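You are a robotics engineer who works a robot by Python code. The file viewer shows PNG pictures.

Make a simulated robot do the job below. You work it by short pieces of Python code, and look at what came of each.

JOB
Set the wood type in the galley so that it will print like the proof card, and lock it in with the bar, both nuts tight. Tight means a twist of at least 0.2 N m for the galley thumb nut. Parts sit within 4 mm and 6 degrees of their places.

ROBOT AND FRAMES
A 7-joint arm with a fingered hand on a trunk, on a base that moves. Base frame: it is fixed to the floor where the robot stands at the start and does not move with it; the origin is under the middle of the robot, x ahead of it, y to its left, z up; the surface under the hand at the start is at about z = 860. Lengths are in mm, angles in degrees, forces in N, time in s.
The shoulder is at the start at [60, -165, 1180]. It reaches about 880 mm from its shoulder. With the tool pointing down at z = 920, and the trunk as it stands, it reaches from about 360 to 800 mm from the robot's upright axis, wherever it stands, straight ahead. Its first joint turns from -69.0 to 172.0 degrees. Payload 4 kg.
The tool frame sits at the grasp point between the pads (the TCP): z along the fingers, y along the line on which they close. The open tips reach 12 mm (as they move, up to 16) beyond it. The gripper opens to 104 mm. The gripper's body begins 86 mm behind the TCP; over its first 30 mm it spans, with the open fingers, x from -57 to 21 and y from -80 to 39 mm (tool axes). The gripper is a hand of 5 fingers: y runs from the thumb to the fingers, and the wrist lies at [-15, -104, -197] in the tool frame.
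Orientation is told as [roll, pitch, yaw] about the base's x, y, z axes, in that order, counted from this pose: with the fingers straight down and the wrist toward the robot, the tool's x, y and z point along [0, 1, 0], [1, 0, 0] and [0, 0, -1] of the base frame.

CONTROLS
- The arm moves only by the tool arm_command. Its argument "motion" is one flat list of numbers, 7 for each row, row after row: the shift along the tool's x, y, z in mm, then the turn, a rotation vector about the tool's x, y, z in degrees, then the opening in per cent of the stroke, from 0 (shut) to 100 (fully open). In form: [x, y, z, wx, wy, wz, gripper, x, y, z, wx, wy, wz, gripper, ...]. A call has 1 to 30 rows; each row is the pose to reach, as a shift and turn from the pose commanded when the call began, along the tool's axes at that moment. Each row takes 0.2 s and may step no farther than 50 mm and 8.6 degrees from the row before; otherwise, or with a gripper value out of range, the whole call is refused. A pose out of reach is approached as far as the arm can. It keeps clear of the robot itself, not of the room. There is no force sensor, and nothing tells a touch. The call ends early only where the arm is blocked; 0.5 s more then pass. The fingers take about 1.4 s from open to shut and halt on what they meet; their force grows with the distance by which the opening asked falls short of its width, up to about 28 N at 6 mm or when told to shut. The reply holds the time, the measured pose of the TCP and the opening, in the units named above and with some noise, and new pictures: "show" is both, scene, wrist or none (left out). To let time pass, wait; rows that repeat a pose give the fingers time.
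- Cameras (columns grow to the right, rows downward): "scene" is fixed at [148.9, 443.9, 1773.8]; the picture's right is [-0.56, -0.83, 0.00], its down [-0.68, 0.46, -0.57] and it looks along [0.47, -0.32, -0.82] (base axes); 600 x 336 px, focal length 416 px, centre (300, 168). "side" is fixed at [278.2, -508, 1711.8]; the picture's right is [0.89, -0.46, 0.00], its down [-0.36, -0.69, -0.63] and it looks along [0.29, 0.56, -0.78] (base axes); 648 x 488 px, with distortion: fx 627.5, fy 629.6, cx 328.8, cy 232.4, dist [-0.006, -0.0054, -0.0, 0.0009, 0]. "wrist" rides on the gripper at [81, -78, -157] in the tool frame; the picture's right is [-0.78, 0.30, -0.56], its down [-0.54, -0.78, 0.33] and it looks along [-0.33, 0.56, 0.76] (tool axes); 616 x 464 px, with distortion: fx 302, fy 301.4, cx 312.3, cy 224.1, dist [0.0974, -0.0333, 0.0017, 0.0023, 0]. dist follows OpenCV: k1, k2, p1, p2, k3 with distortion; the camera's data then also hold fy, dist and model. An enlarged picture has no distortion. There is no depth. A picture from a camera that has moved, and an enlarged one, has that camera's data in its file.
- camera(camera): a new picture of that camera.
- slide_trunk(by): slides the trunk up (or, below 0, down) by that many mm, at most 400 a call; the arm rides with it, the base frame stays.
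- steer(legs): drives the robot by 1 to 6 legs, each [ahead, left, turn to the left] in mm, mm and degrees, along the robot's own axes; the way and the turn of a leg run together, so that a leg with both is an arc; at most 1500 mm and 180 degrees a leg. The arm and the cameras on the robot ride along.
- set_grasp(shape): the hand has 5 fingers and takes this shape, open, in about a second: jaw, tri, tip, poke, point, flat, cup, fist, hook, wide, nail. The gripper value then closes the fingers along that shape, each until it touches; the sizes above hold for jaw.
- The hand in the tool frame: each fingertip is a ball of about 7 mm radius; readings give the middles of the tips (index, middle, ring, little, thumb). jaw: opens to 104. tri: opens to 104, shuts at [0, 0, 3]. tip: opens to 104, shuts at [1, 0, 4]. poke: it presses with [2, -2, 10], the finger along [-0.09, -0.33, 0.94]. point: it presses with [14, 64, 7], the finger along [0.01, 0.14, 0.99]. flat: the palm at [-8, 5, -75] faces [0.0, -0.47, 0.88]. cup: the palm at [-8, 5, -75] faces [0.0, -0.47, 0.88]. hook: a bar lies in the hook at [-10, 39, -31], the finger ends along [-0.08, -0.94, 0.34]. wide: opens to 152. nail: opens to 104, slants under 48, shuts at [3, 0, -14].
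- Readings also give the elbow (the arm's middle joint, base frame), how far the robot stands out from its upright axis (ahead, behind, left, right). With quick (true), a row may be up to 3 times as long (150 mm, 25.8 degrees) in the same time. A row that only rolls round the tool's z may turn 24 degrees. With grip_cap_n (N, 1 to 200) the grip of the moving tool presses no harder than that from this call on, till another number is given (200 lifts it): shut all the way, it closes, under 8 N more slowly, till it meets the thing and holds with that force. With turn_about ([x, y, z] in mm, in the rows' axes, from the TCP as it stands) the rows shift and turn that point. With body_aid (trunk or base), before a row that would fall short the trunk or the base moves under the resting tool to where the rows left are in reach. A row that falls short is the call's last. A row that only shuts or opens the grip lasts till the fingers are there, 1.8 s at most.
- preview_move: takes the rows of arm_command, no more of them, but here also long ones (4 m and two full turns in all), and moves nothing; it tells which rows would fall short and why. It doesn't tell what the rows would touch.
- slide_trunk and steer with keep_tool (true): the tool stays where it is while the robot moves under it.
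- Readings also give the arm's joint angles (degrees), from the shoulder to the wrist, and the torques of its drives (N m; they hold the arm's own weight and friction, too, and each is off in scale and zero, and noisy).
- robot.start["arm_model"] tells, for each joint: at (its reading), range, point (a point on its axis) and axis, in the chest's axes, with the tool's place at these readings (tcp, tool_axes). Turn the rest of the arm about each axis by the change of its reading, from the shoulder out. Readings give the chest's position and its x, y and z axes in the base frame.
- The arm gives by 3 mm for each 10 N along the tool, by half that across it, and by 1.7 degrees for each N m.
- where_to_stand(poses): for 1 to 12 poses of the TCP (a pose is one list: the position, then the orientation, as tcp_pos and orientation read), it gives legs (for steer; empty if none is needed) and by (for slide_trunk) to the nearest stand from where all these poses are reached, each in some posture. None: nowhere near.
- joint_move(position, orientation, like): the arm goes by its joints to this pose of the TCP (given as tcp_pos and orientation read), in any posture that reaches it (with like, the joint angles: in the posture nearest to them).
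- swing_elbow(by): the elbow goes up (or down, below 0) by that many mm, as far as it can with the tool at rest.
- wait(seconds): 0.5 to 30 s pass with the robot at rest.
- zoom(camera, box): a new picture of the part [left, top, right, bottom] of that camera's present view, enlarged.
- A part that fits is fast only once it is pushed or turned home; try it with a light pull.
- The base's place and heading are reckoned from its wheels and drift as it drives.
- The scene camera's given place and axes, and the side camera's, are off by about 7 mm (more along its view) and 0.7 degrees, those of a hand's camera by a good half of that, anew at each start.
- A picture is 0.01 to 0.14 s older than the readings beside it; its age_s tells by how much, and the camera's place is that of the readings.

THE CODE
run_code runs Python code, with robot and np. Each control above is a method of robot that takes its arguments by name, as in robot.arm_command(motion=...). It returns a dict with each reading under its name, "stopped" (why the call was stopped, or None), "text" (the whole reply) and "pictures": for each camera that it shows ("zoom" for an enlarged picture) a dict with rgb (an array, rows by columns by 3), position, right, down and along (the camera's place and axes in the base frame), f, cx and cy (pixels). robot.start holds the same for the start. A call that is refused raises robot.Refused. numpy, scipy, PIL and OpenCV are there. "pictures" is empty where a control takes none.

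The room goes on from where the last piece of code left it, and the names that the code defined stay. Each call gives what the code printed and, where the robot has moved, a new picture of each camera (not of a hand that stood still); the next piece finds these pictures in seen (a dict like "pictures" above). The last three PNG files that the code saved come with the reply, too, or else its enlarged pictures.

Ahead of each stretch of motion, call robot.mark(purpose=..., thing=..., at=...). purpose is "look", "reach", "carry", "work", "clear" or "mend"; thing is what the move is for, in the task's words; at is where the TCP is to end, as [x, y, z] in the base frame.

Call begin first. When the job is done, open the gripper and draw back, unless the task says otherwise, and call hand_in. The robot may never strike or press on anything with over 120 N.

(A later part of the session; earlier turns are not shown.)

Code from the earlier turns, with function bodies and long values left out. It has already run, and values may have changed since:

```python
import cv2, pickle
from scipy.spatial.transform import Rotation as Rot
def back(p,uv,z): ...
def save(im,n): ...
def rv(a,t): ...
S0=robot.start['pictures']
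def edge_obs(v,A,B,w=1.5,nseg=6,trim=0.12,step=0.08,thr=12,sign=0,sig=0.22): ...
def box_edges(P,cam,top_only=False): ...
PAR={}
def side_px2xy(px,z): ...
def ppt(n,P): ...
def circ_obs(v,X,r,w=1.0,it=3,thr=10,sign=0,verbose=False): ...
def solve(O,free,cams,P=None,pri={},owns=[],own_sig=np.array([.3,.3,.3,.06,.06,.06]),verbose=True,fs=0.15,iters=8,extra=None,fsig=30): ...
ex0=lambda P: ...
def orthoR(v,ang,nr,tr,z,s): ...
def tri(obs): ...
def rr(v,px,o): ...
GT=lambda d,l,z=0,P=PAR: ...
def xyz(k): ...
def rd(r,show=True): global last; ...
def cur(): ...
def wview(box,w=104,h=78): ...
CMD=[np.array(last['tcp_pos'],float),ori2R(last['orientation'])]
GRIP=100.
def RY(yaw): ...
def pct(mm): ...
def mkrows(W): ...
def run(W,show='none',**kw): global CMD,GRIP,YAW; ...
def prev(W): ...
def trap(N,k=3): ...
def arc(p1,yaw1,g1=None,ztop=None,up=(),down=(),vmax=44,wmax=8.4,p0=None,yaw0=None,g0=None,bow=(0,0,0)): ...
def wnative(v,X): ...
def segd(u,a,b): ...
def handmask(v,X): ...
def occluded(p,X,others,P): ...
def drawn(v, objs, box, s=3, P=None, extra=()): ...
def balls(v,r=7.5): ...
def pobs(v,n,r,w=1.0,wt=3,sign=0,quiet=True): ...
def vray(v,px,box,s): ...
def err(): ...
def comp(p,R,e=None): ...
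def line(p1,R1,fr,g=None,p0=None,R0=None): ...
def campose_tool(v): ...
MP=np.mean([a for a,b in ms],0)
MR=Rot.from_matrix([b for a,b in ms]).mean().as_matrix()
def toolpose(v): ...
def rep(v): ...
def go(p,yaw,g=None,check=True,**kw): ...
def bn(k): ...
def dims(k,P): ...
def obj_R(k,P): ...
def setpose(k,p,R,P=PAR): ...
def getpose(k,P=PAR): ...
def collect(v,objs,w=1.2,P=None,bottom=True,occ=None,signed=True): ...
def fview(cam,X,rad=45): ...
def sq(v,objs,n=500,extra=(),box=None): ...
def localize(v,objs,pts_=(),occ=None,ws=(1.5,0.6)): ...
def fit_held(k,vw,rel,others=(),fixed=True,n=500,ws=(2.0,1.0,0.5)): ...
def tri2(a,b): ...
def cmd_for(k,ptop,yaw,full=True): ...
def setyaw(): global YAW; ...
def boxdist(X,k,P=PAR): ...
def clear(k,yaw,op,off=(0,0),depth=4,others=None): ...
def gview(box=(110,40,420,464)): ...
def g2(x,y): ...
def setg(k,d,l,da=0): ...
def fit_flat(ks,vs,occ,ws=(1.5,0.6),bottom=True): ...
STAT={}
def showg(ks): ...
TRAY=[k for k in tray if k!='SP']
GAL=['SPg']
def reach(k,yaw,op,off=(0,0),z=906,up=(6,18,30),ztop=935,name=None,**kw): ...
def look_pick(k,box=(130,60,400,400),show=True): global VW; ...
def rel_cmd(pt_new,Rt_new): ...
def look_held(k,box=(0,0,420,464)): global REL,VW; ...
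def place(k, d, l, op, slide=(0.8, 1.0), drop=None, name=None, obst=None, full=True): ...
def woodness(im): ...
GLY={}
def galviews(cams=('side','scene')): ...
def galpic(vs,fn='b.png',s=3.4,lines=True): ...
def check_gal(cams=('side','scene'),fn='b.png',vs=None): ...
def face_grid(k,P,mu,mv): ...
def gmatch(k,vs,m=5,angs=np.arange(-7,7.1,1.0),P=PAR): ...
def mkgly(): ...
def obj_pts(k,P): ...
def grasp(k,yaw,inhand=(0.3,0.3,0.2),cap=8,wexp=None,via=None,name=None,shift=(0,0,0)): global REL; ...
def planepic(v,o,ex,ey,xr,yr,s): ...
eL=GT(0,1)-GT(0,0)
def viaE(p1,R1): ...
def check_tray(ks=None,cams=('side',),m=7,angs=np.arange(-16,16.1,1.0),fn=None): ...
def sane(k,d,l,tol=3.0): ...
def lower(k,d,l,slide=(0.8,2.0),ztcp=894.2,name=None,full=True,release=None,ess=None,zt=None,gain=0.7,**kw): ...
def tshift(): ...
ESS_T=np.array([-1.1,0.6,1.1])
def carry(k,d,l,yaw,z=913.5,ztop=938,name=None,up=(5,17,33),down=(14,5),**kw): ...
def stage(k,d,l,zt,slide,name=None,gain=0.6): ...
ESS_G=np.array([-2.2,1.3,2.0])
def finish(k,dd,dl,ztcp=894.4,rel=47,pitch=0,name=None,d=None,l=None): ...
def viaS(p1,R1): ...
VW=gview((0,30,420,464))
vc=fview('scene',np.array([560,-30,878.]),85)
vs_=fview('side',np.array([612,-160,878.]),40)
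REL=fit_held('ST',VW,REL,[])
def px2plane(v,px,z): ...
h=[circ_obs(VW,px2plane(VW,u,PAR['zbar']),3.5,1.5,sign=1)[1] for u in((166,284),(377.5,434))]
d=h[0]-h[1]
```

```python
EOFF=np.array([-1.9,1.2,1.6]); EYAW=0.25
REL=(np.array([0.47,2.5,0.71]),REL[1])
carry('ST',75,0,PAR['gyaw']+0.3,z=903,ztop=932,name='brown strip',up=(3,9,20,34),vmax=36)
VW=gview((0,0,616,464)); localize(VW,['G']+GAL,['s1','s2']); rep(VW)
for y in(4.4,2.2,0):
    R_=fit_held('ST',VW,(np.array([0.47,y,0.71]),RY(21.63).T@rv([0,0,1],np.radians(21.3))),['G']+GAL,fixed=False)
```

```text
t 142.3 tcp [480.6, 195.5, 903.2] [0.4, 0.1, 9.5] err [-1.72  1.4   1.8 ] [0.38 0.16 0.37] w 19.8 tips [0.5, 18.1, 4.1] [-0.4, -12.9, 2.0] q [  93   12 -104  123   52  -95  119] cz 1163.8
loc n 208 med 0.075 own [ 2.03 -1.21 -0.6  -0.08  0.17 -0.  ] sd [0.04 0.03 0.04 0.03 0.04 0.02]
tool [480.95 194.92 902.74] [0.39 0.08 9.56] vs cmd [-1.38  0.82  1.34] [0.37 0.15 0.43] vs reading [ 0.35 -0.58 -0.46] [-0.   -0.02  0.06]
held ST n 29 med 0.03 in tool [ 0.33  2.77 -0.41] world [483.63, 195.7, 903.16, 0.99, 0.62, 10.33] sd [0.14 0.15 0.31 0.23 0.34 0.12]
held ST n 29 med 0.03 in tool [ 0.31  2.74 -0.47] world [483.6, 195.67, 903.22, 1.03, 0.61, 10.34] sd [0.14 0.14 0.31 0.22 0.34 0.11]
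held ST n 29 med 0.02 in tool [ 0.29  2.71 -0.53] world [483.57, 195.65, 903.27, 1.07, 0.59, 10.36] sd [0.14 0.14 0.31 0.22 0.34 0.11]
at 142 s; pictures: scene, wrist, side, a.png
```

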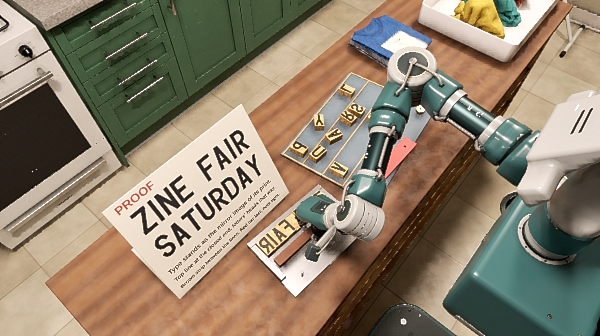

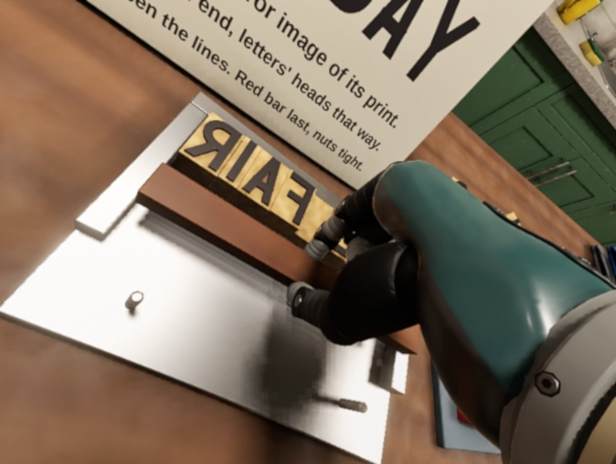

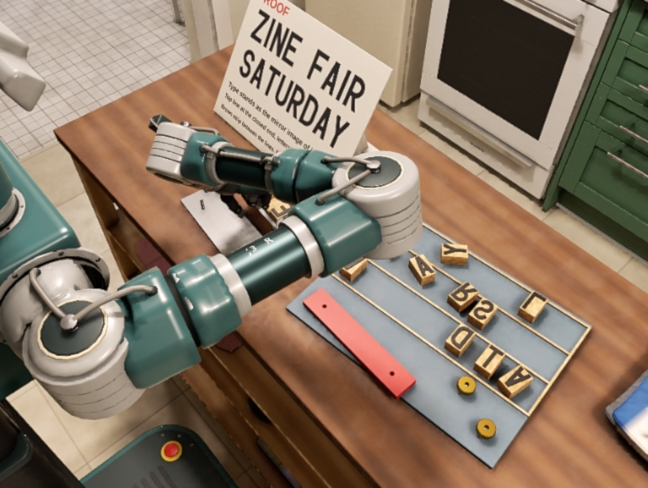

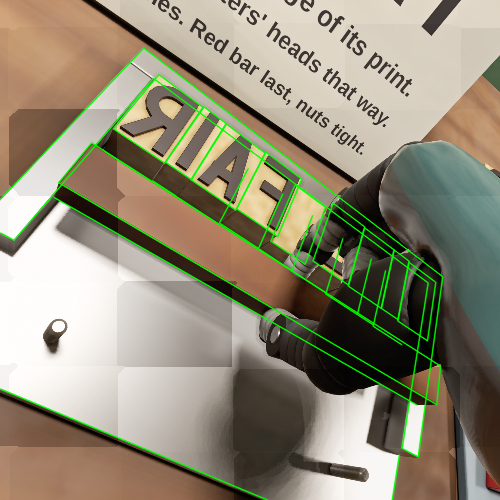

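```python
PALM=np.array([(616,230),(500,200),(440,165),(400,155),(375,165),(350,190),(330,235),(332,270),(322,300),(322,345),(345,352),(385,338),(420,322),(428,350),(450,400),(500,464),(616,464)],np.float32)
def fit_long(k,vw,rel,others,extra_views=(),ws=(1.5,0.8,0.5)):
    p,R=toolpose(vw); setpose(k+'h',p+R@rel[0],R@rel[1]); vs=[vw]+list(extra_views)
    fr=[k+'h.'+e for e in('x','y','z','rx','ry','a')]; pri={f:(PAR[f],s) for f,s in zip(fr,(1.5,1.5,0.6,2,2,2))}
    for w in ws:
        O=[]
        for v in vs:
            Q=obj_pts(k+'h',PAR); pc,Rc=v.pose(); E=box_edges(Q,pc); vis=[i-4 for i,j in E if i>=4]; E=E+[(i,i+4) for i in range(4) if (i in vis) or ((i-1)%4 in vis)]
            for i,j in E:
                L=np.linalg.norm(Q[i]-Q[j]); r=edge_obs(v,Q[i],Q[j],w=w,nseg=int(np.clip(L/4,3,30)),trim=0.03 if L>100 else 0.12,thr=8)
                if not len(r): continue
                d=r@Rc.T; e=(Q[j]-Q[i])/L; b=d@e; t=(((pc-Q[i])@e)-b*(d@(pc-Q[i])))/(1-b*b); X=Q[i]+t[:,None]*e
                bad=occluded(pc,X,others,PAR)
                if v.cam=='wrist': bad|=handmask(v,X)
                elif hasattr(v,'keep'): bad|=~v.keep(X)
                if (~bad).any(): O.append(('e',v,k+'h',i,j,r[~bad],1.0))
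        s=solve(O,fr,[],pri=pri,verbose=False)
    ph,Rh=getpose(k+'h'); rel=(R.T@(ph-p),R.T@Rh)
    print('held',k,'n',len(s['e']),'med',np.median(np.abs(s['e'])).round(2),'in tool',rel[0],'world',[round(PAR[f],2) for f in fr],'sd',s['sd'])
    print('bottom corners',[np.round(g2(*q[:2])+(q[2],),2) for q in obj_pts(k+'h',PAR)[4:]]); return rel
vc=fview('scene',GT(72,75,895),45); vc.keep=lambda X: np.array([g2(x[0],x[1])[1]>55 for x in X])
REL=fit_long('ST',VW,R_,['G']+GAL,[vc])
save(np.hstack([sq(VW,['STh','G'],box=[115,145,195,225]),sq(VW,['STh','G'],box=[360,300,440,380]),sq(vc,['STh','G'])]),'a.png')
```

```text
held ST n 101 med 0.07 in tool [0.59 3.1  0.21] world [483.9, 196.01, 902.54, 0.52, 0.83, 10.13] sd [0.06 0.04 0.1  0.05 0.2  0.03]
bottom corners [array([ 65.37, 103.93, 889.8 ]), array([  61.59, -103.95,  887.9 ]), array([  82.93, -104.34,  888.21]), array([ 86.71, 103.54, 890.1 ])]
at 142 s; pictures: a.png
```

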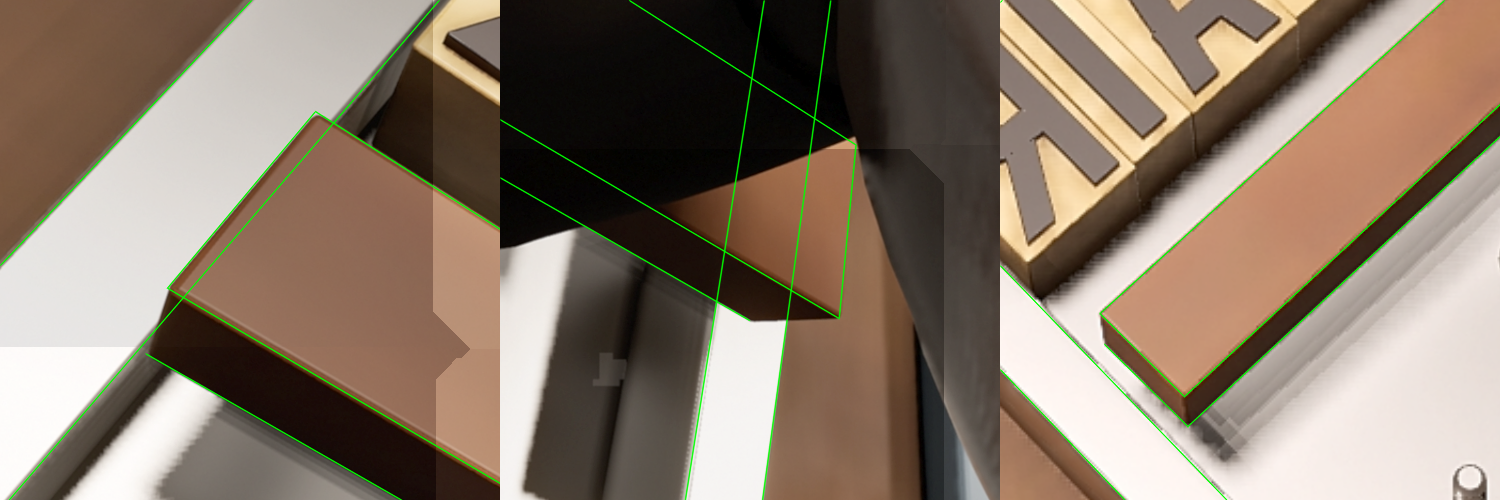

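```python
def cmd_pose(k,ptop,Rb):
    ph,Rh=getpose(k+'h'); D=Rb@Rh.T; pt,Rt=toolpose(VW); return CMD[0]+(np.array(ptop)+D@(pt-ph)-pt),D@CMD[1]
RG=rv([0,0,1],np.radians(PAR['gyaw']))
e=toolpose(VW)[0]-VW.cmd[0]; sh=0.6*(e-ESS_G)*[1,1,0.7]
W=[]
for l,z,roll in[(1.0,899,1.2),(1.4,895.5,1.6),(0.2,894.6,1.6),(-0.6,894.0,1.6),(-0.7,890.5,1.0),(-0.5,885.5,0.4),(-0.3,882.4,0.0),(-0.2,881.4,0.0)]:
    p,R=cmd_pose('ST',GT(74.6,l,z),RG@rv([1,0,0],np.radians(roll))@rv([0,1,0],np.radians(0.4))); W.append((p+sh,R,GRIP))
robot.mark(purpose='carry',thing='brown strip',at=[float(a) for a in GT(77,0,882)])
run(W); setyaw()
VW=gview((0,0,480,464)); localize(VW,['G']+GAL,['s1','s2']); rep(VW)
vc=fview('scene',GT(72,75,880),45); vc.keep=lambda X: np.array([g2(x[0],x[1])[1]>55 for x in X])
REL=fit_long('ST',VW,REL,['G']+GAL,[vc])
save(np.hstack([sq(VW,['STh','G'],box=[115,145,195,225]),sq(VW,['STh','G'],box=[360,300,440,380]),sq(vc,['STh','G'])]),'a.png')
```

```text
t 144.2 tcp [479.0, 195.0, 884.0] [-0.3, -0.3, 8.3] err [-3.13  1.11  4.03] [0.19 0.17 0.21] w 19.8 tips [0.5, 18.1, 4.1] [-0.4, -12.9, 2.0] q [  90   10 -106  121   50  -95  121] cz 1163.8
loc n 206 med 0.107 own [ 1.05  0.49  0.08  0.04  0.11 -0.14] sd [0.03 0.02 0.04 0.03 0.04 0.02]
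tool [479.73 195.23 882.76] [-0.17 -0.14  8.25] vs cmd [-2.41  1.35  2.79] [0.3  0.35 0.16] vs reading [ 0.73  0.23 -1.24] [ 0.1   0.18 -0.05]
held ST n 92 med 0.06 in tool [ 1.9   2.8  -0.47] world [482.22, 197.52, 883.23, -0.32, 0.78, 8.72] sd [0.06 0.05 0.11 0.06 0.21 0.03]
bottom corners [array([ 64.23, 105.24, 868.96]), array([  65.53, -102.68,  870.13]), array([  86.88, -102.54,  870.42]), array([ 85.57, 105.38, 869.26])]
at 144 s; pictures: scene, wrist, side, a.png
```

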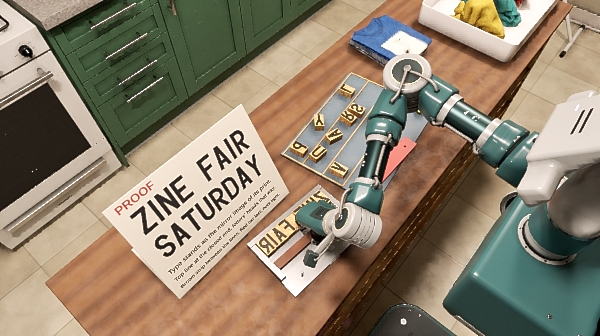

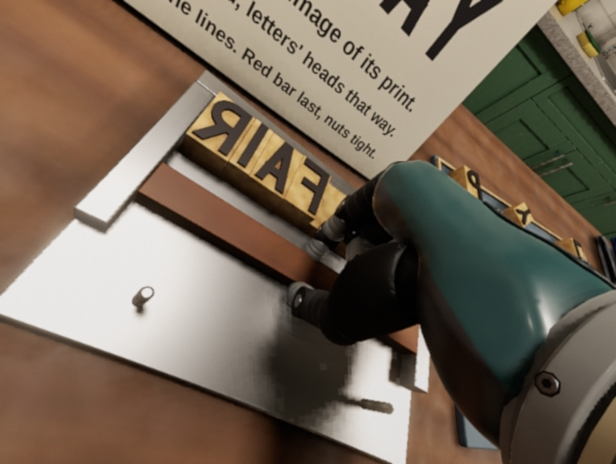

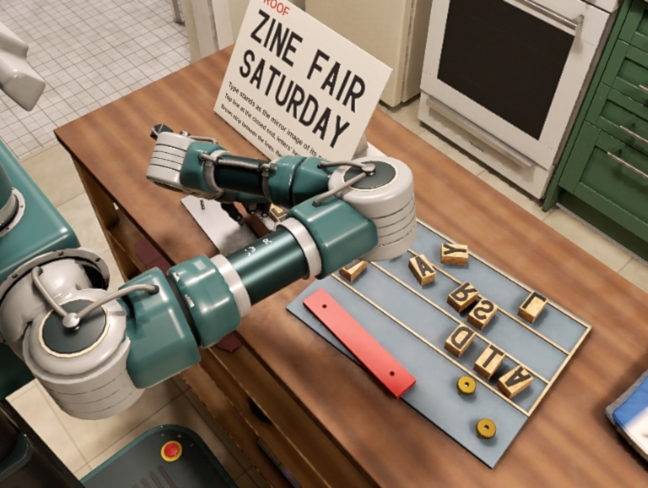

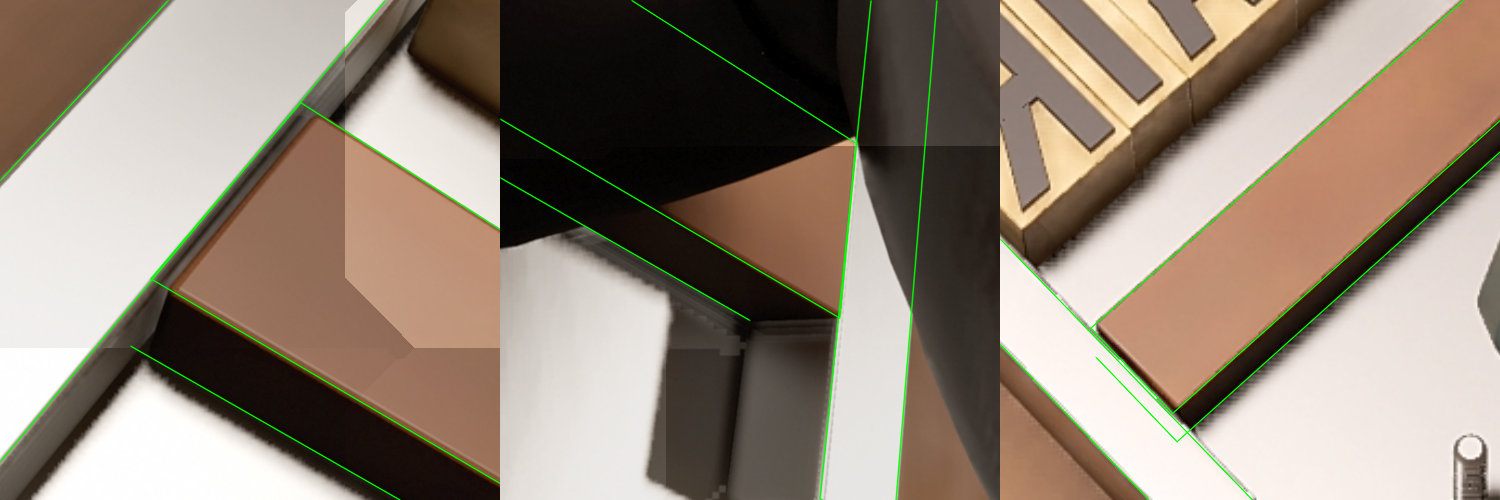

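```python
pt,Rt=toolpose(VW); thumb=np.array([0.6,-23,3.2]); th0=pt+Rt@thumb; print('thumb d,l,z',g2(*th0[:2]),th0[2])
d0,l0=g2(*th0[:2]); c0,Rc0=CMD[0].copy(),CMD[1].copy(); g=pct(30)
def thumb_pose(d,z,pitch,l=0.0):
    D=rv(eL,np.radians(-pitch))@rv([0,0,1],np.radians(0.6)); p=GT(d,l,z)-D@Rt@thumb
    return (c0+(p-pt),D@Rc0,g)
robot.mark(purpose='work',thing='brown strip',at=[float(a) for a in GT(50,0,888)])
W=[(c0+[0,0,-0.7],Rc0,GRIP),(c0+[0,0,-0.7],Rc0,g)]+[thumb_pose(d,z,p) for d,z,p in[(d0-3,878.8,8),(d0-7,878.5,15.5),(d0-14,878.3,17),(79,878.3,17),(74,878.3,17),(71.6,878.3,17),(71.1,878.3,17)]]
print(prev(W)[:200]); run(W)
setg('ST',53.6,0); GAL.append('STg')
VW=gview((0,0,480,464)); localize(VW,['G']+GAL,['s1','s2']); rep(VW)
vc=fview('scene',GT(45,65,880),55)
for k in('R2g','I2g','A1g','Fg'): STAT[k]=gmatch(k,[VW,vc])
fit_flat(['STg'],[VW],GAL+['G']); showg(GAL)
save(np.hstack([sq(VW,GAL,700,box=[130,100,430,400]),sq(vc,GAL,700)]),'a.png')
```

```text
thumb d,l,z (np.float64(101.1757752441512), np.float64(0.48804333714042103)) 879.5013165731903
every row is in reach
fingertips at the last pose, as now bent (base frame): [[525.0, 202.0, 889.0], [489.0, 188.0, 943.0], [488.0, 171.0, 949.0], [486.0, 159.0, 952.0], [496.0, 197.0, 881.0]]
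t 147.0 tcp [506.7, 197.8, 888.3] [-0.5, -17.3, 9.0] err [-3.25 -0.28  2.95] [-0.12  0.12  0.3 ] w 31.7 tips [0.2, 21.7, 4.4] [-0.4, -23.2, 3.5] q [  92    5 -115  122   35 -102  129] cz 1168.1
loc n 203 med 0.168 own [-0.6   0.01 -0.47 -0.22  0.12  0.01] sd [0.06 0.02 0.05 0.02 0.05 0.03]
tool [506.36 198.34 887.6 ] [ -0.55 -17.26   9.15] vs cmd [-3.59  0.26  2.25] [-0.17  0.15  0.43] vs reading [-0.34  0.54 -0.7 ] [-0.05  0.03  0.14]
SPg depth 0.72..42.70 lat -12.79..11.10 yaw 0.06 (31, np.float64(0.08))
Zg depth 2.14..44.12 lat -104.73..-78.80 yaw 0.35 (array([0.01, 0.01]), array([-0.  ,  0.01,  0.04]))
I1g depth 1.34..43.31 lat -78.78..-64.89 yaw 0.26 (array([0.04, 0.01]), array([-0.01, -0.  ,  0.02]))
Ng depth 1.41..43.38 lat -64.98..-39.05 yaw 0.11 (array([0.02, 0.04]), array([ 0., -0., -0.]))
Eg depth 0.80..42.78 lat -38.86..-12.93 yaw 0.07 (array([0.02, 0.02]), array([ 0.02, -0.  , -0.03]))
Fg depth 0.70..42.67 lat 11.23..37.17 yaw 0.19 (array([0.04, 0.01]), array([-0.04, -0.05,  0.06]))
A1g depth 1.17..43.15 lat 37.27..63.20 yaw 0.04 (array([0.03, 0.02]), array([0.43, 0.05, 0.08]))
I2g depth 1.28..43.26 lat 63.46..77.35 yaw 0.23 (array([0.02, 0.01]), array([0.16, 0.05, 0.14]))
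R2g depth 1.01..42.99 lat 77.62..103.55 yaw 0.15 (array([0.03, 0.02]), array([ 1.22,  0.1 , -0.3 ]))
STg depth 43.78..65.13 lat -102.38..105.55 yaw 0.23 (32, np.float64(0.07))
at 147 s; pictures: scene, wrist, side, a.png
```

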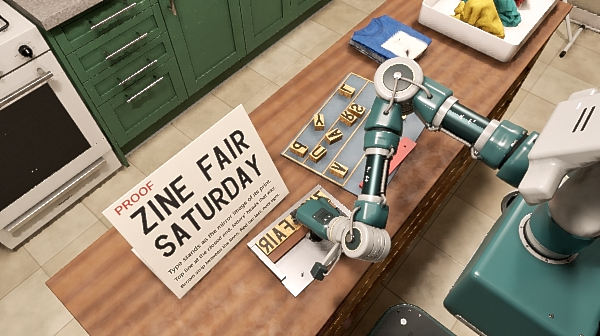

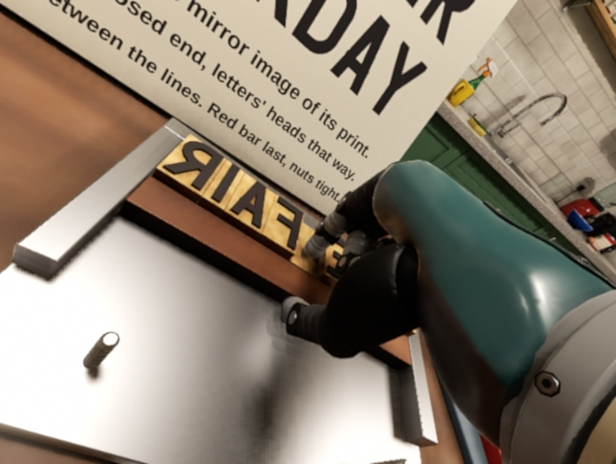

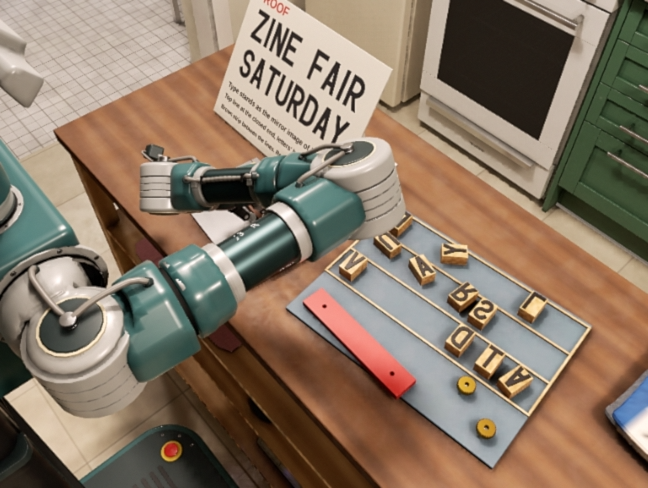

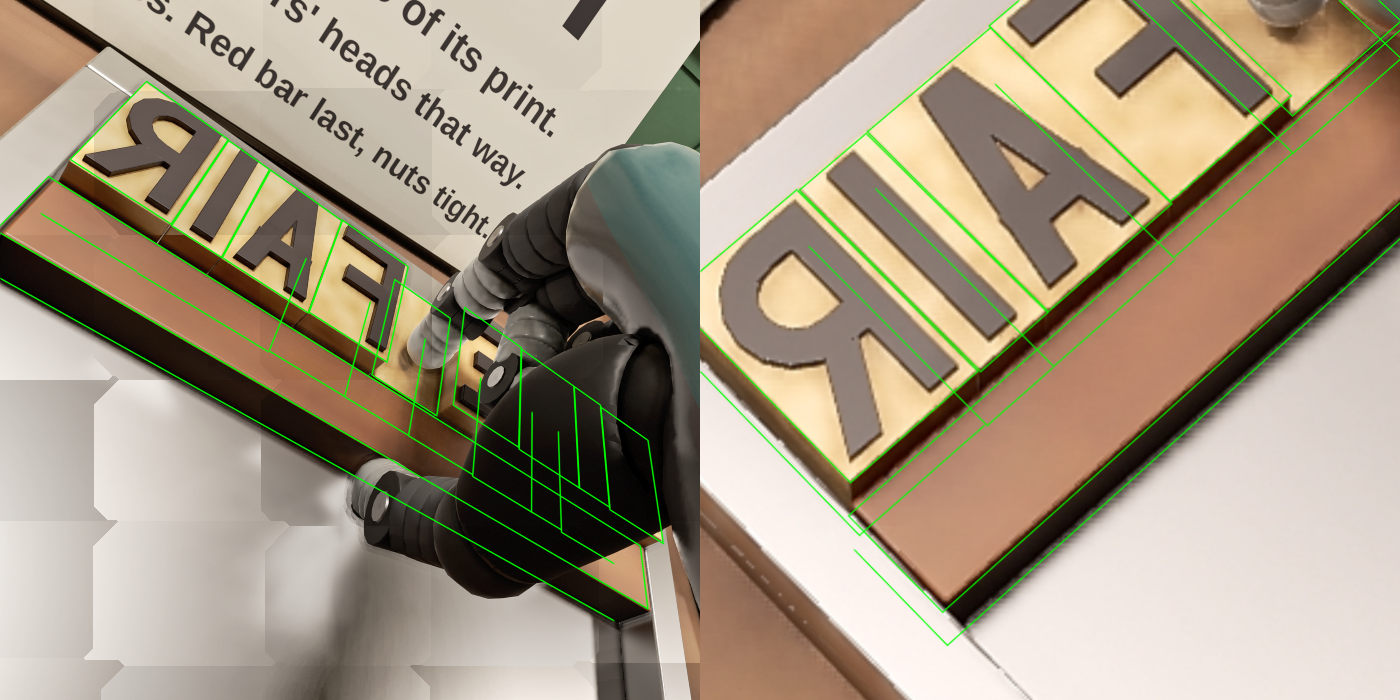

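```python
print(clear('S',22,46,depth=3,others=TRAY))
f=GT(-1.8,0)-GT(0,0); c0,Rc0=CMD[0].copy(),CMD[1].copy()
Rl=RY(PAR['gyaw']-0.25); w=Rot.from_matrix(Rl@Rc0.T).as_rotvec(); RR=lambda f: Rot.from_rotvec(w*f).as_matrix()@Rc0
robot.mark(purpose='work',thing='brown strip',at=[float(a) for a in c0+f+ESS_G])
run([(c0+f,Rc0,GRIP)]*2)
YAW=PAR['gyaw']-0.25; b=GT(1,0)-GT(0,0)
pre=[(c0+b*3+[0,0,4],Rc0,GRIP),(c0+b*6+[0,0,16],RR(.3),GRIP),(c0+b*4+[0,0,30],RR(.68),GRIP),(c0+b*-6+[0,-8,40],Rl,GRIP)]
EOFF=ESS_T.copy(); EYAW=0.25
reach('S',PAR['S.a'],46,up=(),pre=pre)
look_pick('S'); check_gal()
```

```text
[('R1', np.float64(17.0)), ('D', np.float64(0.8))]
t 147.4 tcp [506.3, 198.5, 886.8] [-0.4, -17.3, 9.0] err [-5.43  0.13  1.45] [-0.02  0.13  0.33] w 29.2 tips [0.2, 21.7, 4.4] [0.3, -24.2, 4.4] q [  92    6 -115  122   35 -102  129] cz 1168.2
t 151.5 tcp [729.4, -145.0, 905.6] [0.3, 0.1, 22.0] err [-0.81  2.5   0.7 ] [0.24 0.2  0.24] w 45.6 tips [0.3, 29.6, 4.0] [-0.2, -29.7, 2.4] q [ 100   71 -112  104   68  -44   37] cz 1166.5
loc n 110 med 0.202 own [ 1.21 -1.15 -2.89  0.01 -0.34 -0.42] sd [0.08 0.08 0.18 0.09 0.11 0.04]
tool [ 730.01 -144.84  903.27] [ 0.22 -0.27 21.59] vs cmd [-0.19  2.65 -1.63] [ 0.31 -0.17 -0.16] vs reading [ 0.61  0.16 -2.33] [ 0.07 -0.37 -0.41]
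S in tool [-1.63 -1.67 14.75] dyaw -0.41399011429057
SPg depth 0.62..42.60 lat -12.76..11.13 yaw 0.13 (31, np.float64(0.09))
Zg depth 0.58..42.56 lat -104.72..-78.78 yaw 0.35 (array([0.01, 0.01]), array([1.56, 0.01, 0.  ]))
I1g depth 0.69..42.67 lat -78.76..-64.87 yaw 0.26 (array([0.04, 0.01]), array([0.64, 0.02, 0.  ]))
Ng depth 0.72..42.69 lat -64.95..-39.02 yaw 0.13 (array([0.02, 0.04]), array([0.69, 0.03, 0.02]))
Eg depth 0.70..42.68 lat -38.84..-12.90 yaw 0.02 (array([0.02, 0.02]), array([ 0.09,  0.02, -0.05]))
Fg depth 0.63..42.61 lat 11.31..37.25 yaw 0.10 (array([0.01, 0.01]), array([ 0.06,  0.08, -0.09]))
A1g depth 0.65..42.63 lat 37.29..63.23 yaw 0.05 (array([0.01, 0.02]), array([0.52, 0.02, 0.01]))
I2g depth 0.66..42.63 lat 63.45..77.34 yaw 0.17 (array([0.01, 0.01]), array([ 0.63, -0.02, -0.06]))
R2g depth 0.62..42.59 lat 77.56..103.50 yaw 0.20 (array([0.02, 0.02]), array([ 0.39, -0.05,  0.05]))
STg depth 43.12..64.47 lat -102.96..104.97 yaw 0.10 (72, np.float64(0.08))
at 152 s; pictures: scene, wrist, side, a.png, b.png
```

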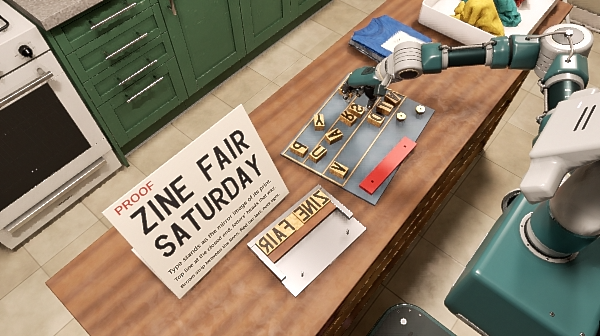

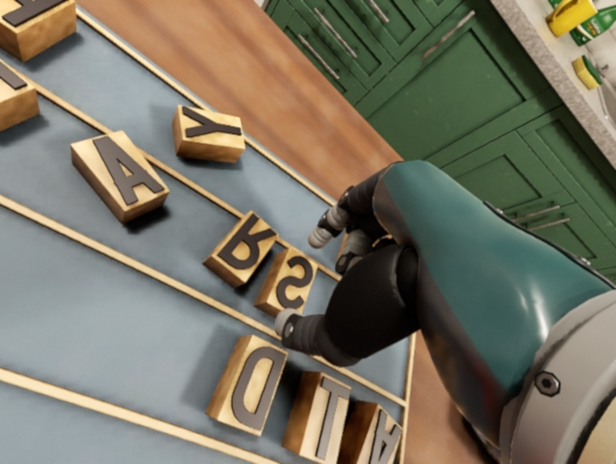

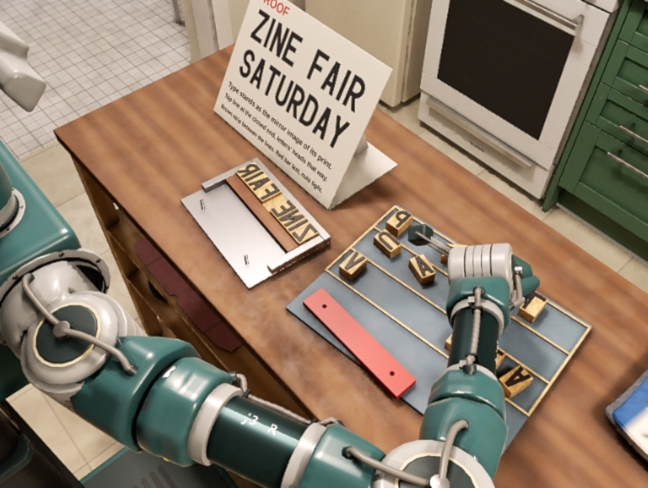

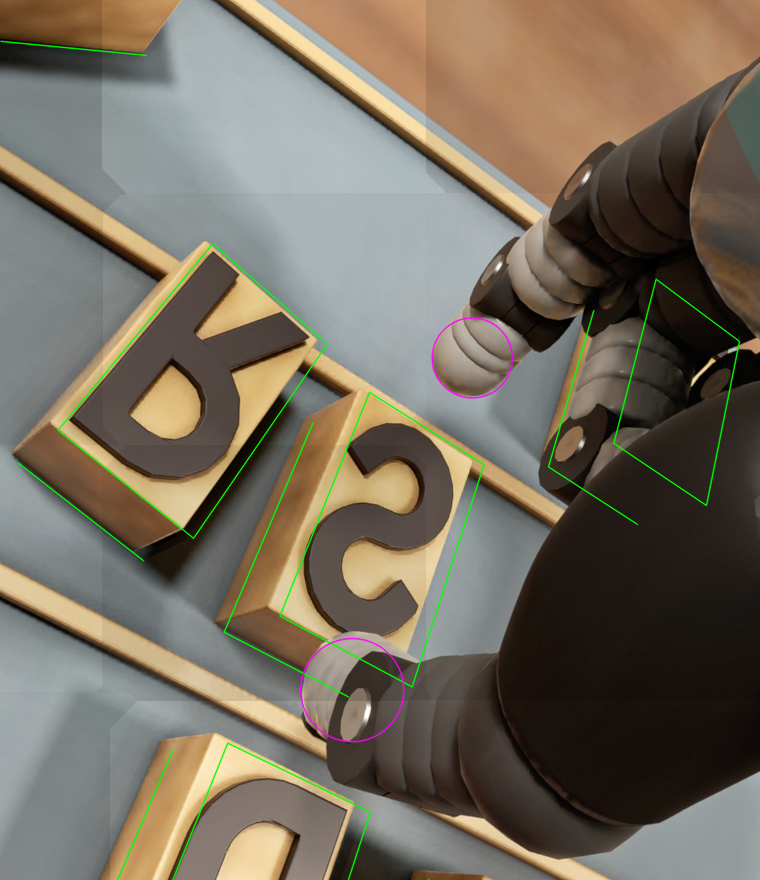

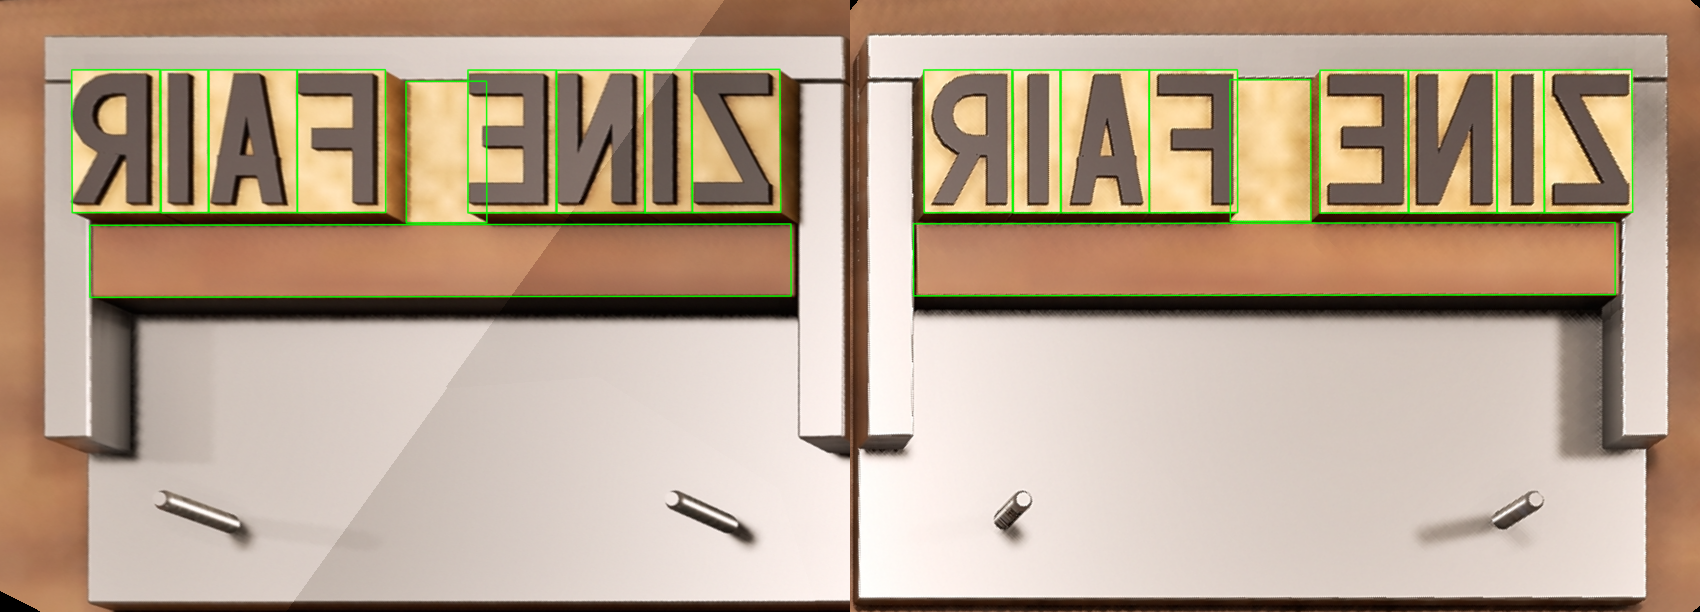

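```python
def own_for(v,pt,Rt):
    v.own=np.zeros(6); p,R=v.pose(); Ro=(Rt@MR)@R.T; pc=pt+Rt@MP
    return np.r_[pc-(v.piv+Ro@(p-v.piv)),np.degrees(Rot.from_matrix(Ro).as_rotvec())]
def localize(v,objs,pts_=(),occ=None,ws=(1.8,1.0,0.6)):
    v.sig=np.array([1.2,1.2,1.2,.2,.2,.2]); ess=ESS_G if v.tcp[1]>60 else ESS_T
    starts=[own_for(v,0.5*(v.cmd[0]+ess)+0.5*(v.tcp+[.6,-.6,-.1]),v.Rt),np.zeros(6),own_for(v,v.cmd[0]+ess,v.Rt)]; best=None
    for o in starts:
        v.own=o.copy()
        for w in ws:
            O=collect(v,objs,w,occ=occ)
            for n in pts_:
                if not handmask(v,ppt(n,PAR)[None])[0]: O+=pobs(v,n,2.0 if n[0]=='s' else 3.5,w,sign=-1 if n[0]=='s' else 1)
            s=solve(O,[],[],owns=[v],verbose=False)
        sc=(np.abs(s['e'])<0.2).sum()
        if best is None or sc>best[0]: best=(sc,v.own.copy(),s,O)
        if np.median(np.abs(s['e']))<0.1: break
    sc,v.own,s,v.O=best
    print('loc n',len(s['e']),'in',sc,'med',np.median(np.abs(s['e'])).round(3),'own',v.own,'sd',s['sd']); v.med=np.median(np.abs(s['e'])); return v.O
def relook(k):
    near=[o for o in TRAY if np.linalg.norm(obj_pts(o,PAR)[:4].mean(0)-VW.tcp)<230]
    localize(VW,near,occ=TRAY); rep(VW)
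    p,R=toolpose(VW); print(k,'in tool',R.T@(obj_pts(k,PAR)[:4].mean(0)-p))
    bl=[(p+R@[0.5,s*(VW.wd/2+r),3.8],r) for s,r in((1,7),(-1,8))]
    save(drawn(VW,near,[200,150,390,370],4,extra=bl),'a.png')
relook('S')
ims=[]
for k in('S','Z','N','I1','I2'):
    g=GLY[k]; ims.append(np.pad(np.stack([g,g[::-1,::-1],g[::-1,::-1]],-1),((4,4),(4,4),(0,0))))
save(cv2.resize((255*np.hstack(ims)).astype(np.uint8),None,fx=2,fy=2),'b.png')
```

```text
loc n 146 in 135 med 0.044 own [ 0.8  -2.61 -0.22 -0.09 -0.13  0.04] sd [0.06 0.04 0.1  0.06 0.08 0.03]
tool [ 729.59 -146.3   905.94] [ 0.21 -0.04 22.05] vs cmd [-0.61  1.19  1.04] [0.21 0.05 0.29] vs reading [ 0.19 -1.3   0.34] [-0.03 -0.16  0.05]
S in tool [-0.43 -0.68 17.44]
at 152 s; pictures: a.png, b.png
```

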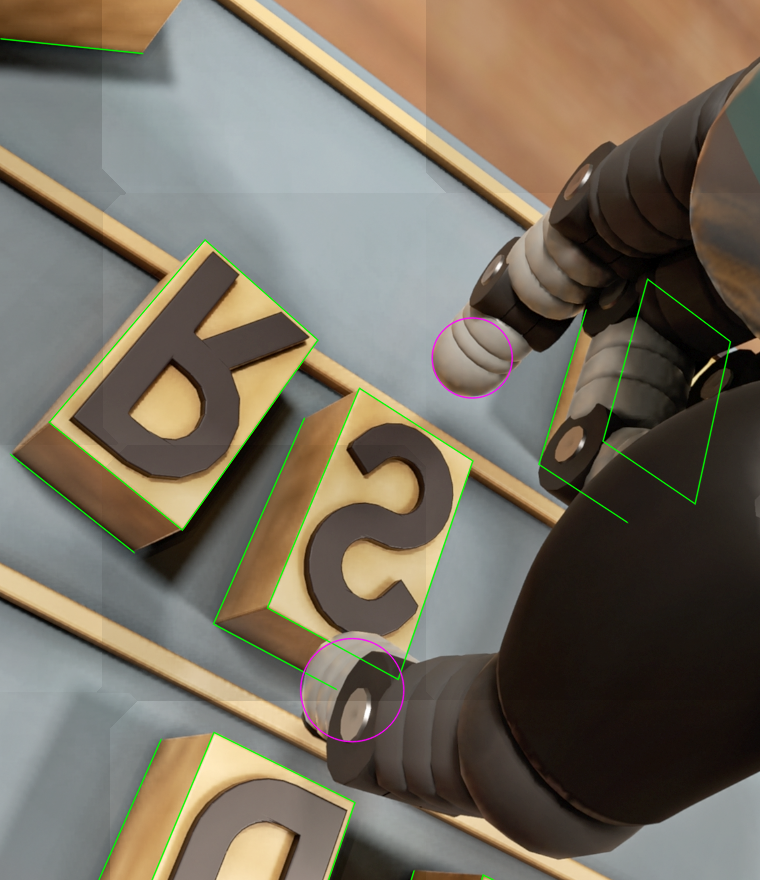

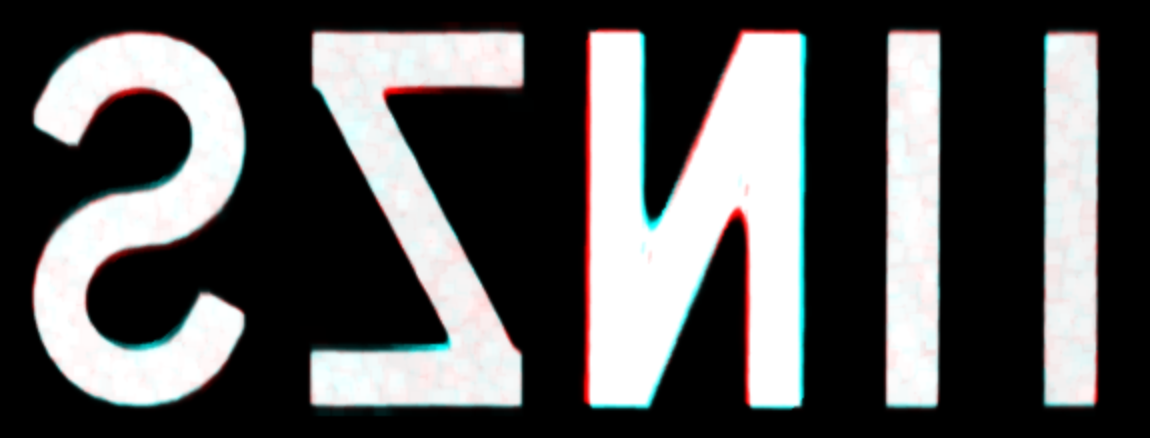

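```python
def cmd_for(k,ptop,yaw,full=True):
    ph,Rh=getpose(k+'h'); yaw0=PAR[k+'h.a']; yaw=yaw+180*round((yaw0-yaw)/180)
    assert abs((yaw-PAR['gyaw']+180)%360-180)<10 or bn(k) in('SP','Z','I1','I2','N','S','ST','BAR')
    D=rv([0,0,1],np.radians(yaw))@Rot.from_euler('xyz',[0.4*PAR[k+'h.rx'],0.6*PAR[k+'h.ry'],0],degrees=True).as_matrix()@Rh.T
    pt,Rt=toolpose(VW); return CMD[0]+(np.array(ptop)+D@(pt-ph)-pt),D@CMD[1]
def press_rows(fw=3.6):
    p=CMD[0]+GT(-fw,0)-GT(0,0); return [(p+[0,0,-0.3],CMD[1],GRIP),(p+[0,0,-0.3],CMD[1],GRIP)]
def press(k,fw=3.6):
    robot.mark(purpose='work',thing='type letter '+k[0],at=[float(a) for a in CMD[0]+ESS_G+GT(-fw,0)-GT(0,0)])
    run(press_rows(fw))
grasp('S',PAR['S.a'],inhand=(0.4,-0.3,0.9),wexp=41,shift=tshift())
EOFF=np.array([-1.9,0.9,1.6]); EYAW=0.3
carry('S',87.5,-89.5,PAR['gyaw'])
look_held('S',box=(0,0,480,464))
```

```text
t 153.8 tcp [727.8, -145.0, 889.6] [0.0, -0.1, 22.1] err [-2.64  2.99  1.27] [ 0.25 -0.05  0.39] w 37.3 tips [-0.2, 24.7, 4.0] [0.0, -26.8, 2.8] q [  98   71 -113  104   65  -42   39] cz 1166.5
t 157.4 tcp [483.7, 105.8, 914.1] [0.0, 0.0, 9.1] err [-2.86  1.28  2.2 ] [0.   0.   0.32] w 37.0 tips [-0.2, 24.7, 4.0] [0.0, -26.8, 2.8] q [  95   27 -106  137   50  -94  118] cz 1163.6
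loc n 307 in 226 med 0.09 own [ 1.09 -0.32  0.19  0.03  0.16 -0.04] sd [0.06 0.05 0.1  0.04 0.04 0.03]
tool [484.3  104.64 914.89] [0.13 0.02 9.2 ] vs cmd [-2.26  0.12  2.99] [0.13 0.04 0.42] vs reading [ 0.6  -1.16  0.79] [0.13 0.04 0.1 ]
held S n 113 med 0.08 in tool [-0.29  0.08  0.17] world [484.43, 104.36, 914.72, -0.28, 0.12, 9.21] sd [0.04 0.03 0.04 0.14 0.19 0.09]
galley d,l 87.9 -90.91
at 157 s; pictures: scene, wrist, side, a.png
```

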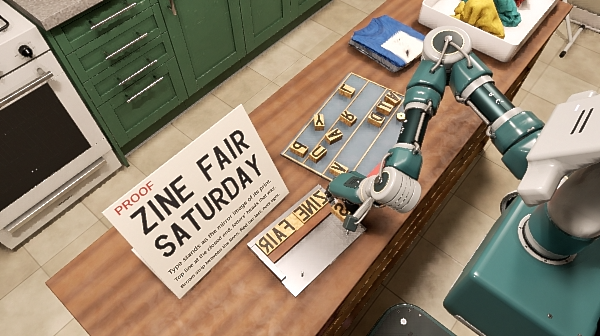

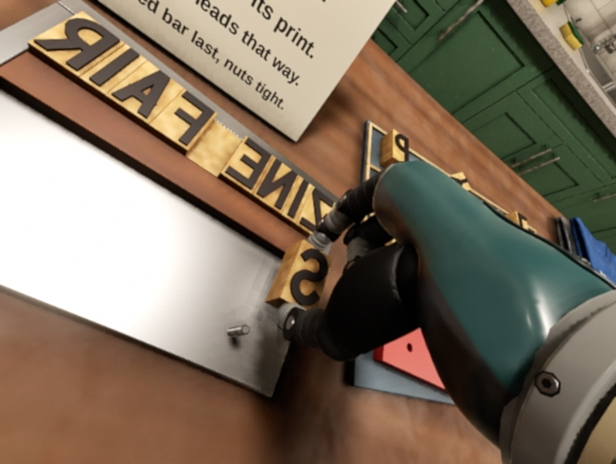

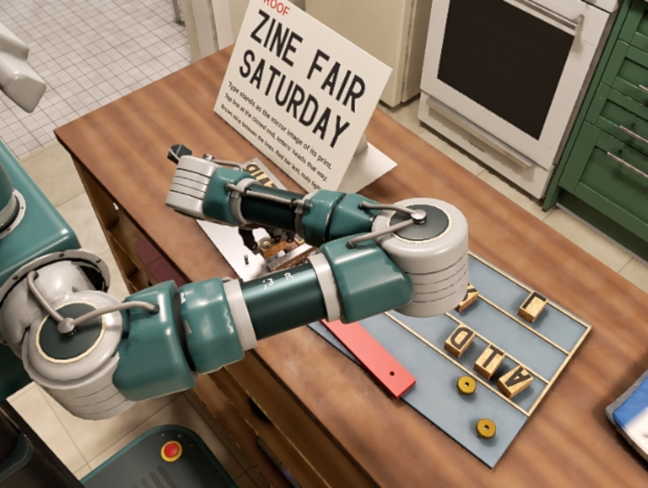

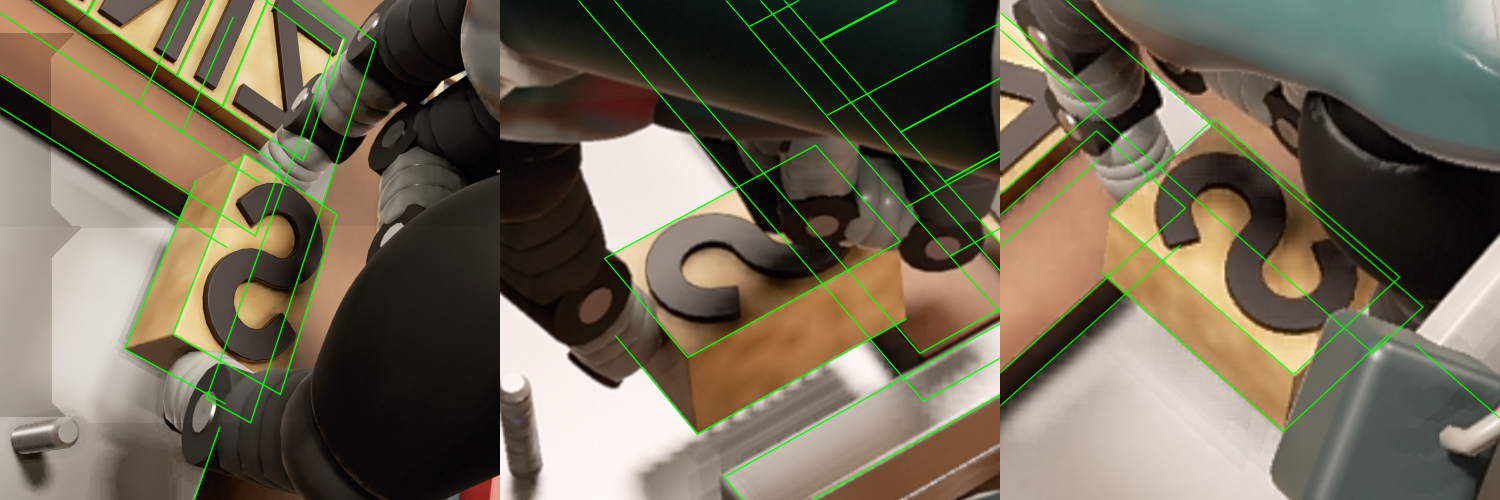

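```python
def lower(k,d,l,slide=(0.8,2.0),ztcp=894.4,name=None,release=None,gain=0.7,fw=0,**kw):
    h=dims(k,PAR)[2]; zt=max(ztcp-REL[0][2],PAR['zf']+h); print('drop',round(zt-h-PAR['zf'],2))
    p1,R1=cmd_for(k,GT(d,l,zt),PAR['gyaw']); o=GT(slide[0],slide[1])-GT(0,0)
    e=toolpose(VW)[0]-VW.cmd[0]; p1=p1+gain*(e-ESS_G)*[1,1,0.7]+[0,0,-0.2]
    W=line(p1+o,R1,[(.85,.2),(1,.52),(1,.82)])+[(p1+o*f+[0,0,0.6*(i==0)],R1,GRIP) for i,f in enumerate((0.8,0.25,0))]
    W+=[(p1,R1,GRIP),(p1,R1,pct(release))]
    if fw:
        p2=p1+GT(-fw,0,-0.3)-GT(0,0); W+=[(p2,R1,pct(release))]*2
    robot.mark(purpose='carry',thing=name or 'type letter '+k[0],at=[float(a) for a in p1+ESS_G])
    run(W,**kw); setyaw(); setg(k,d,l); GAL.append(k+'g')
lower('S',86.2,-91.6,slide=(1.2,2.2),release=47,fw=4.2+REL[0][1])
EOFF=ESS_T.copy(); EYAW=0.25
reach('A2',PAR['A2.a'],48)
look_pick('A2',box=(60,30,400,464)); check_gal()
```

```text
drop 5.65
t 160.4 tcp [489.9, 104.4, 894.0] [0.1, 0.0, 8.7] err [-2.63  0.44  2.6 ] [-0.07  0.04  0.05] w 47.7 tips [0.2, 30.9, 3.9] [0.0, -32.3, 3.2] q [  93   27 -109  135   46  -93  119] cz 1166.5
t 164.2 tcp [689.9, -32.1, 906.3] [0.1, -0.1, 87.9] err [-1.77  2.21  1.4 ] [0.1 0.1 0.3] w 48.2 tips [0.2, 30.9, 3.9] [0.0, -32.3, 3.2] q [  92   57 -103   90  120  -52  -53] cz 1167.5
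loc n 150 in 124 med 0.059 own [ 0.57 -0.46 -1.96  0.16  0.16 -0.08] sd [0.06 0.06 0.08 0.06 0.07 0.04]
tool [691.04 -33.97 906.58] [ 0.26 -0.2  87.98] vs cmd [-0.64  0.34  1.68] [0.21 0.25 0.38] vs reading [ 1.14 -1.87  0.28] [0.1  0.16 0.08]
A2 in tool [ 0.39  0.18 18.08] dyaw 0.1291097768526157
SPg depth 0.62..42.60 lat -12.75..11.14 yaw 0.12 (31, np.float64(0.09))
Zg depth 0.58..42.55 lat -104.73..-78.79 yaw 0.38 (array([0.01, 0.01]), array([ 0.  , -0.01,  0.03]))
I1g depth 0.70..42.67 lat -78.76..-64.87 yaw 0.23 (array([0.03, 0.01]), array([-0.  , -0.  , -0.03]))
Ng depth 0.73..42.71 lat -64.95..-39.02 yaw 0.13 (array([0.01, 0.04]), array([-0.01, -0.  ,  0.  ]))
Eg depth 0.70..42.68 lat -38.84..-12.90 yaw 0.11 (array([0.02, 0.02]), array([0.  , 0.  , 0.09]))
Fg depth 0.63..42.61 lat 11.32..37.25 yaw 0.11 (array([0.01, 0.01]), array([0.  , 0.01, 0.01]))
A1g depth 0.66..42.64 lat 37.29..63.22 yaw 0.10 (array([0.01, 0.02]), array([-0.01, -0.01,  0.06]))
I2g depth 0.66..42.64 lat 63.46..77.34 yaw 0.16 (array([0.01, 0.01]), array([-0.  ,  0.01, -0.01]))
R2g depth 0.61..42.59 lat 77.56..103.50 yaw 0.15 (array([0.02, 0.02]), array([ 0.  , -0.  , -0.05]))
STg depth 43.13..64.47 lat -102.97..104.96 yaw 0.11 (71, np.float64(0.08))
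Sg depth 64.66..106.64 lat -103.67..-77.74 yaw -0.05 (array([0.01, 0.02]), array([ 0.55,  0.9 , -0.05]))
at 164 s; pictures: scene, wrist, side, a.png, b.png
```

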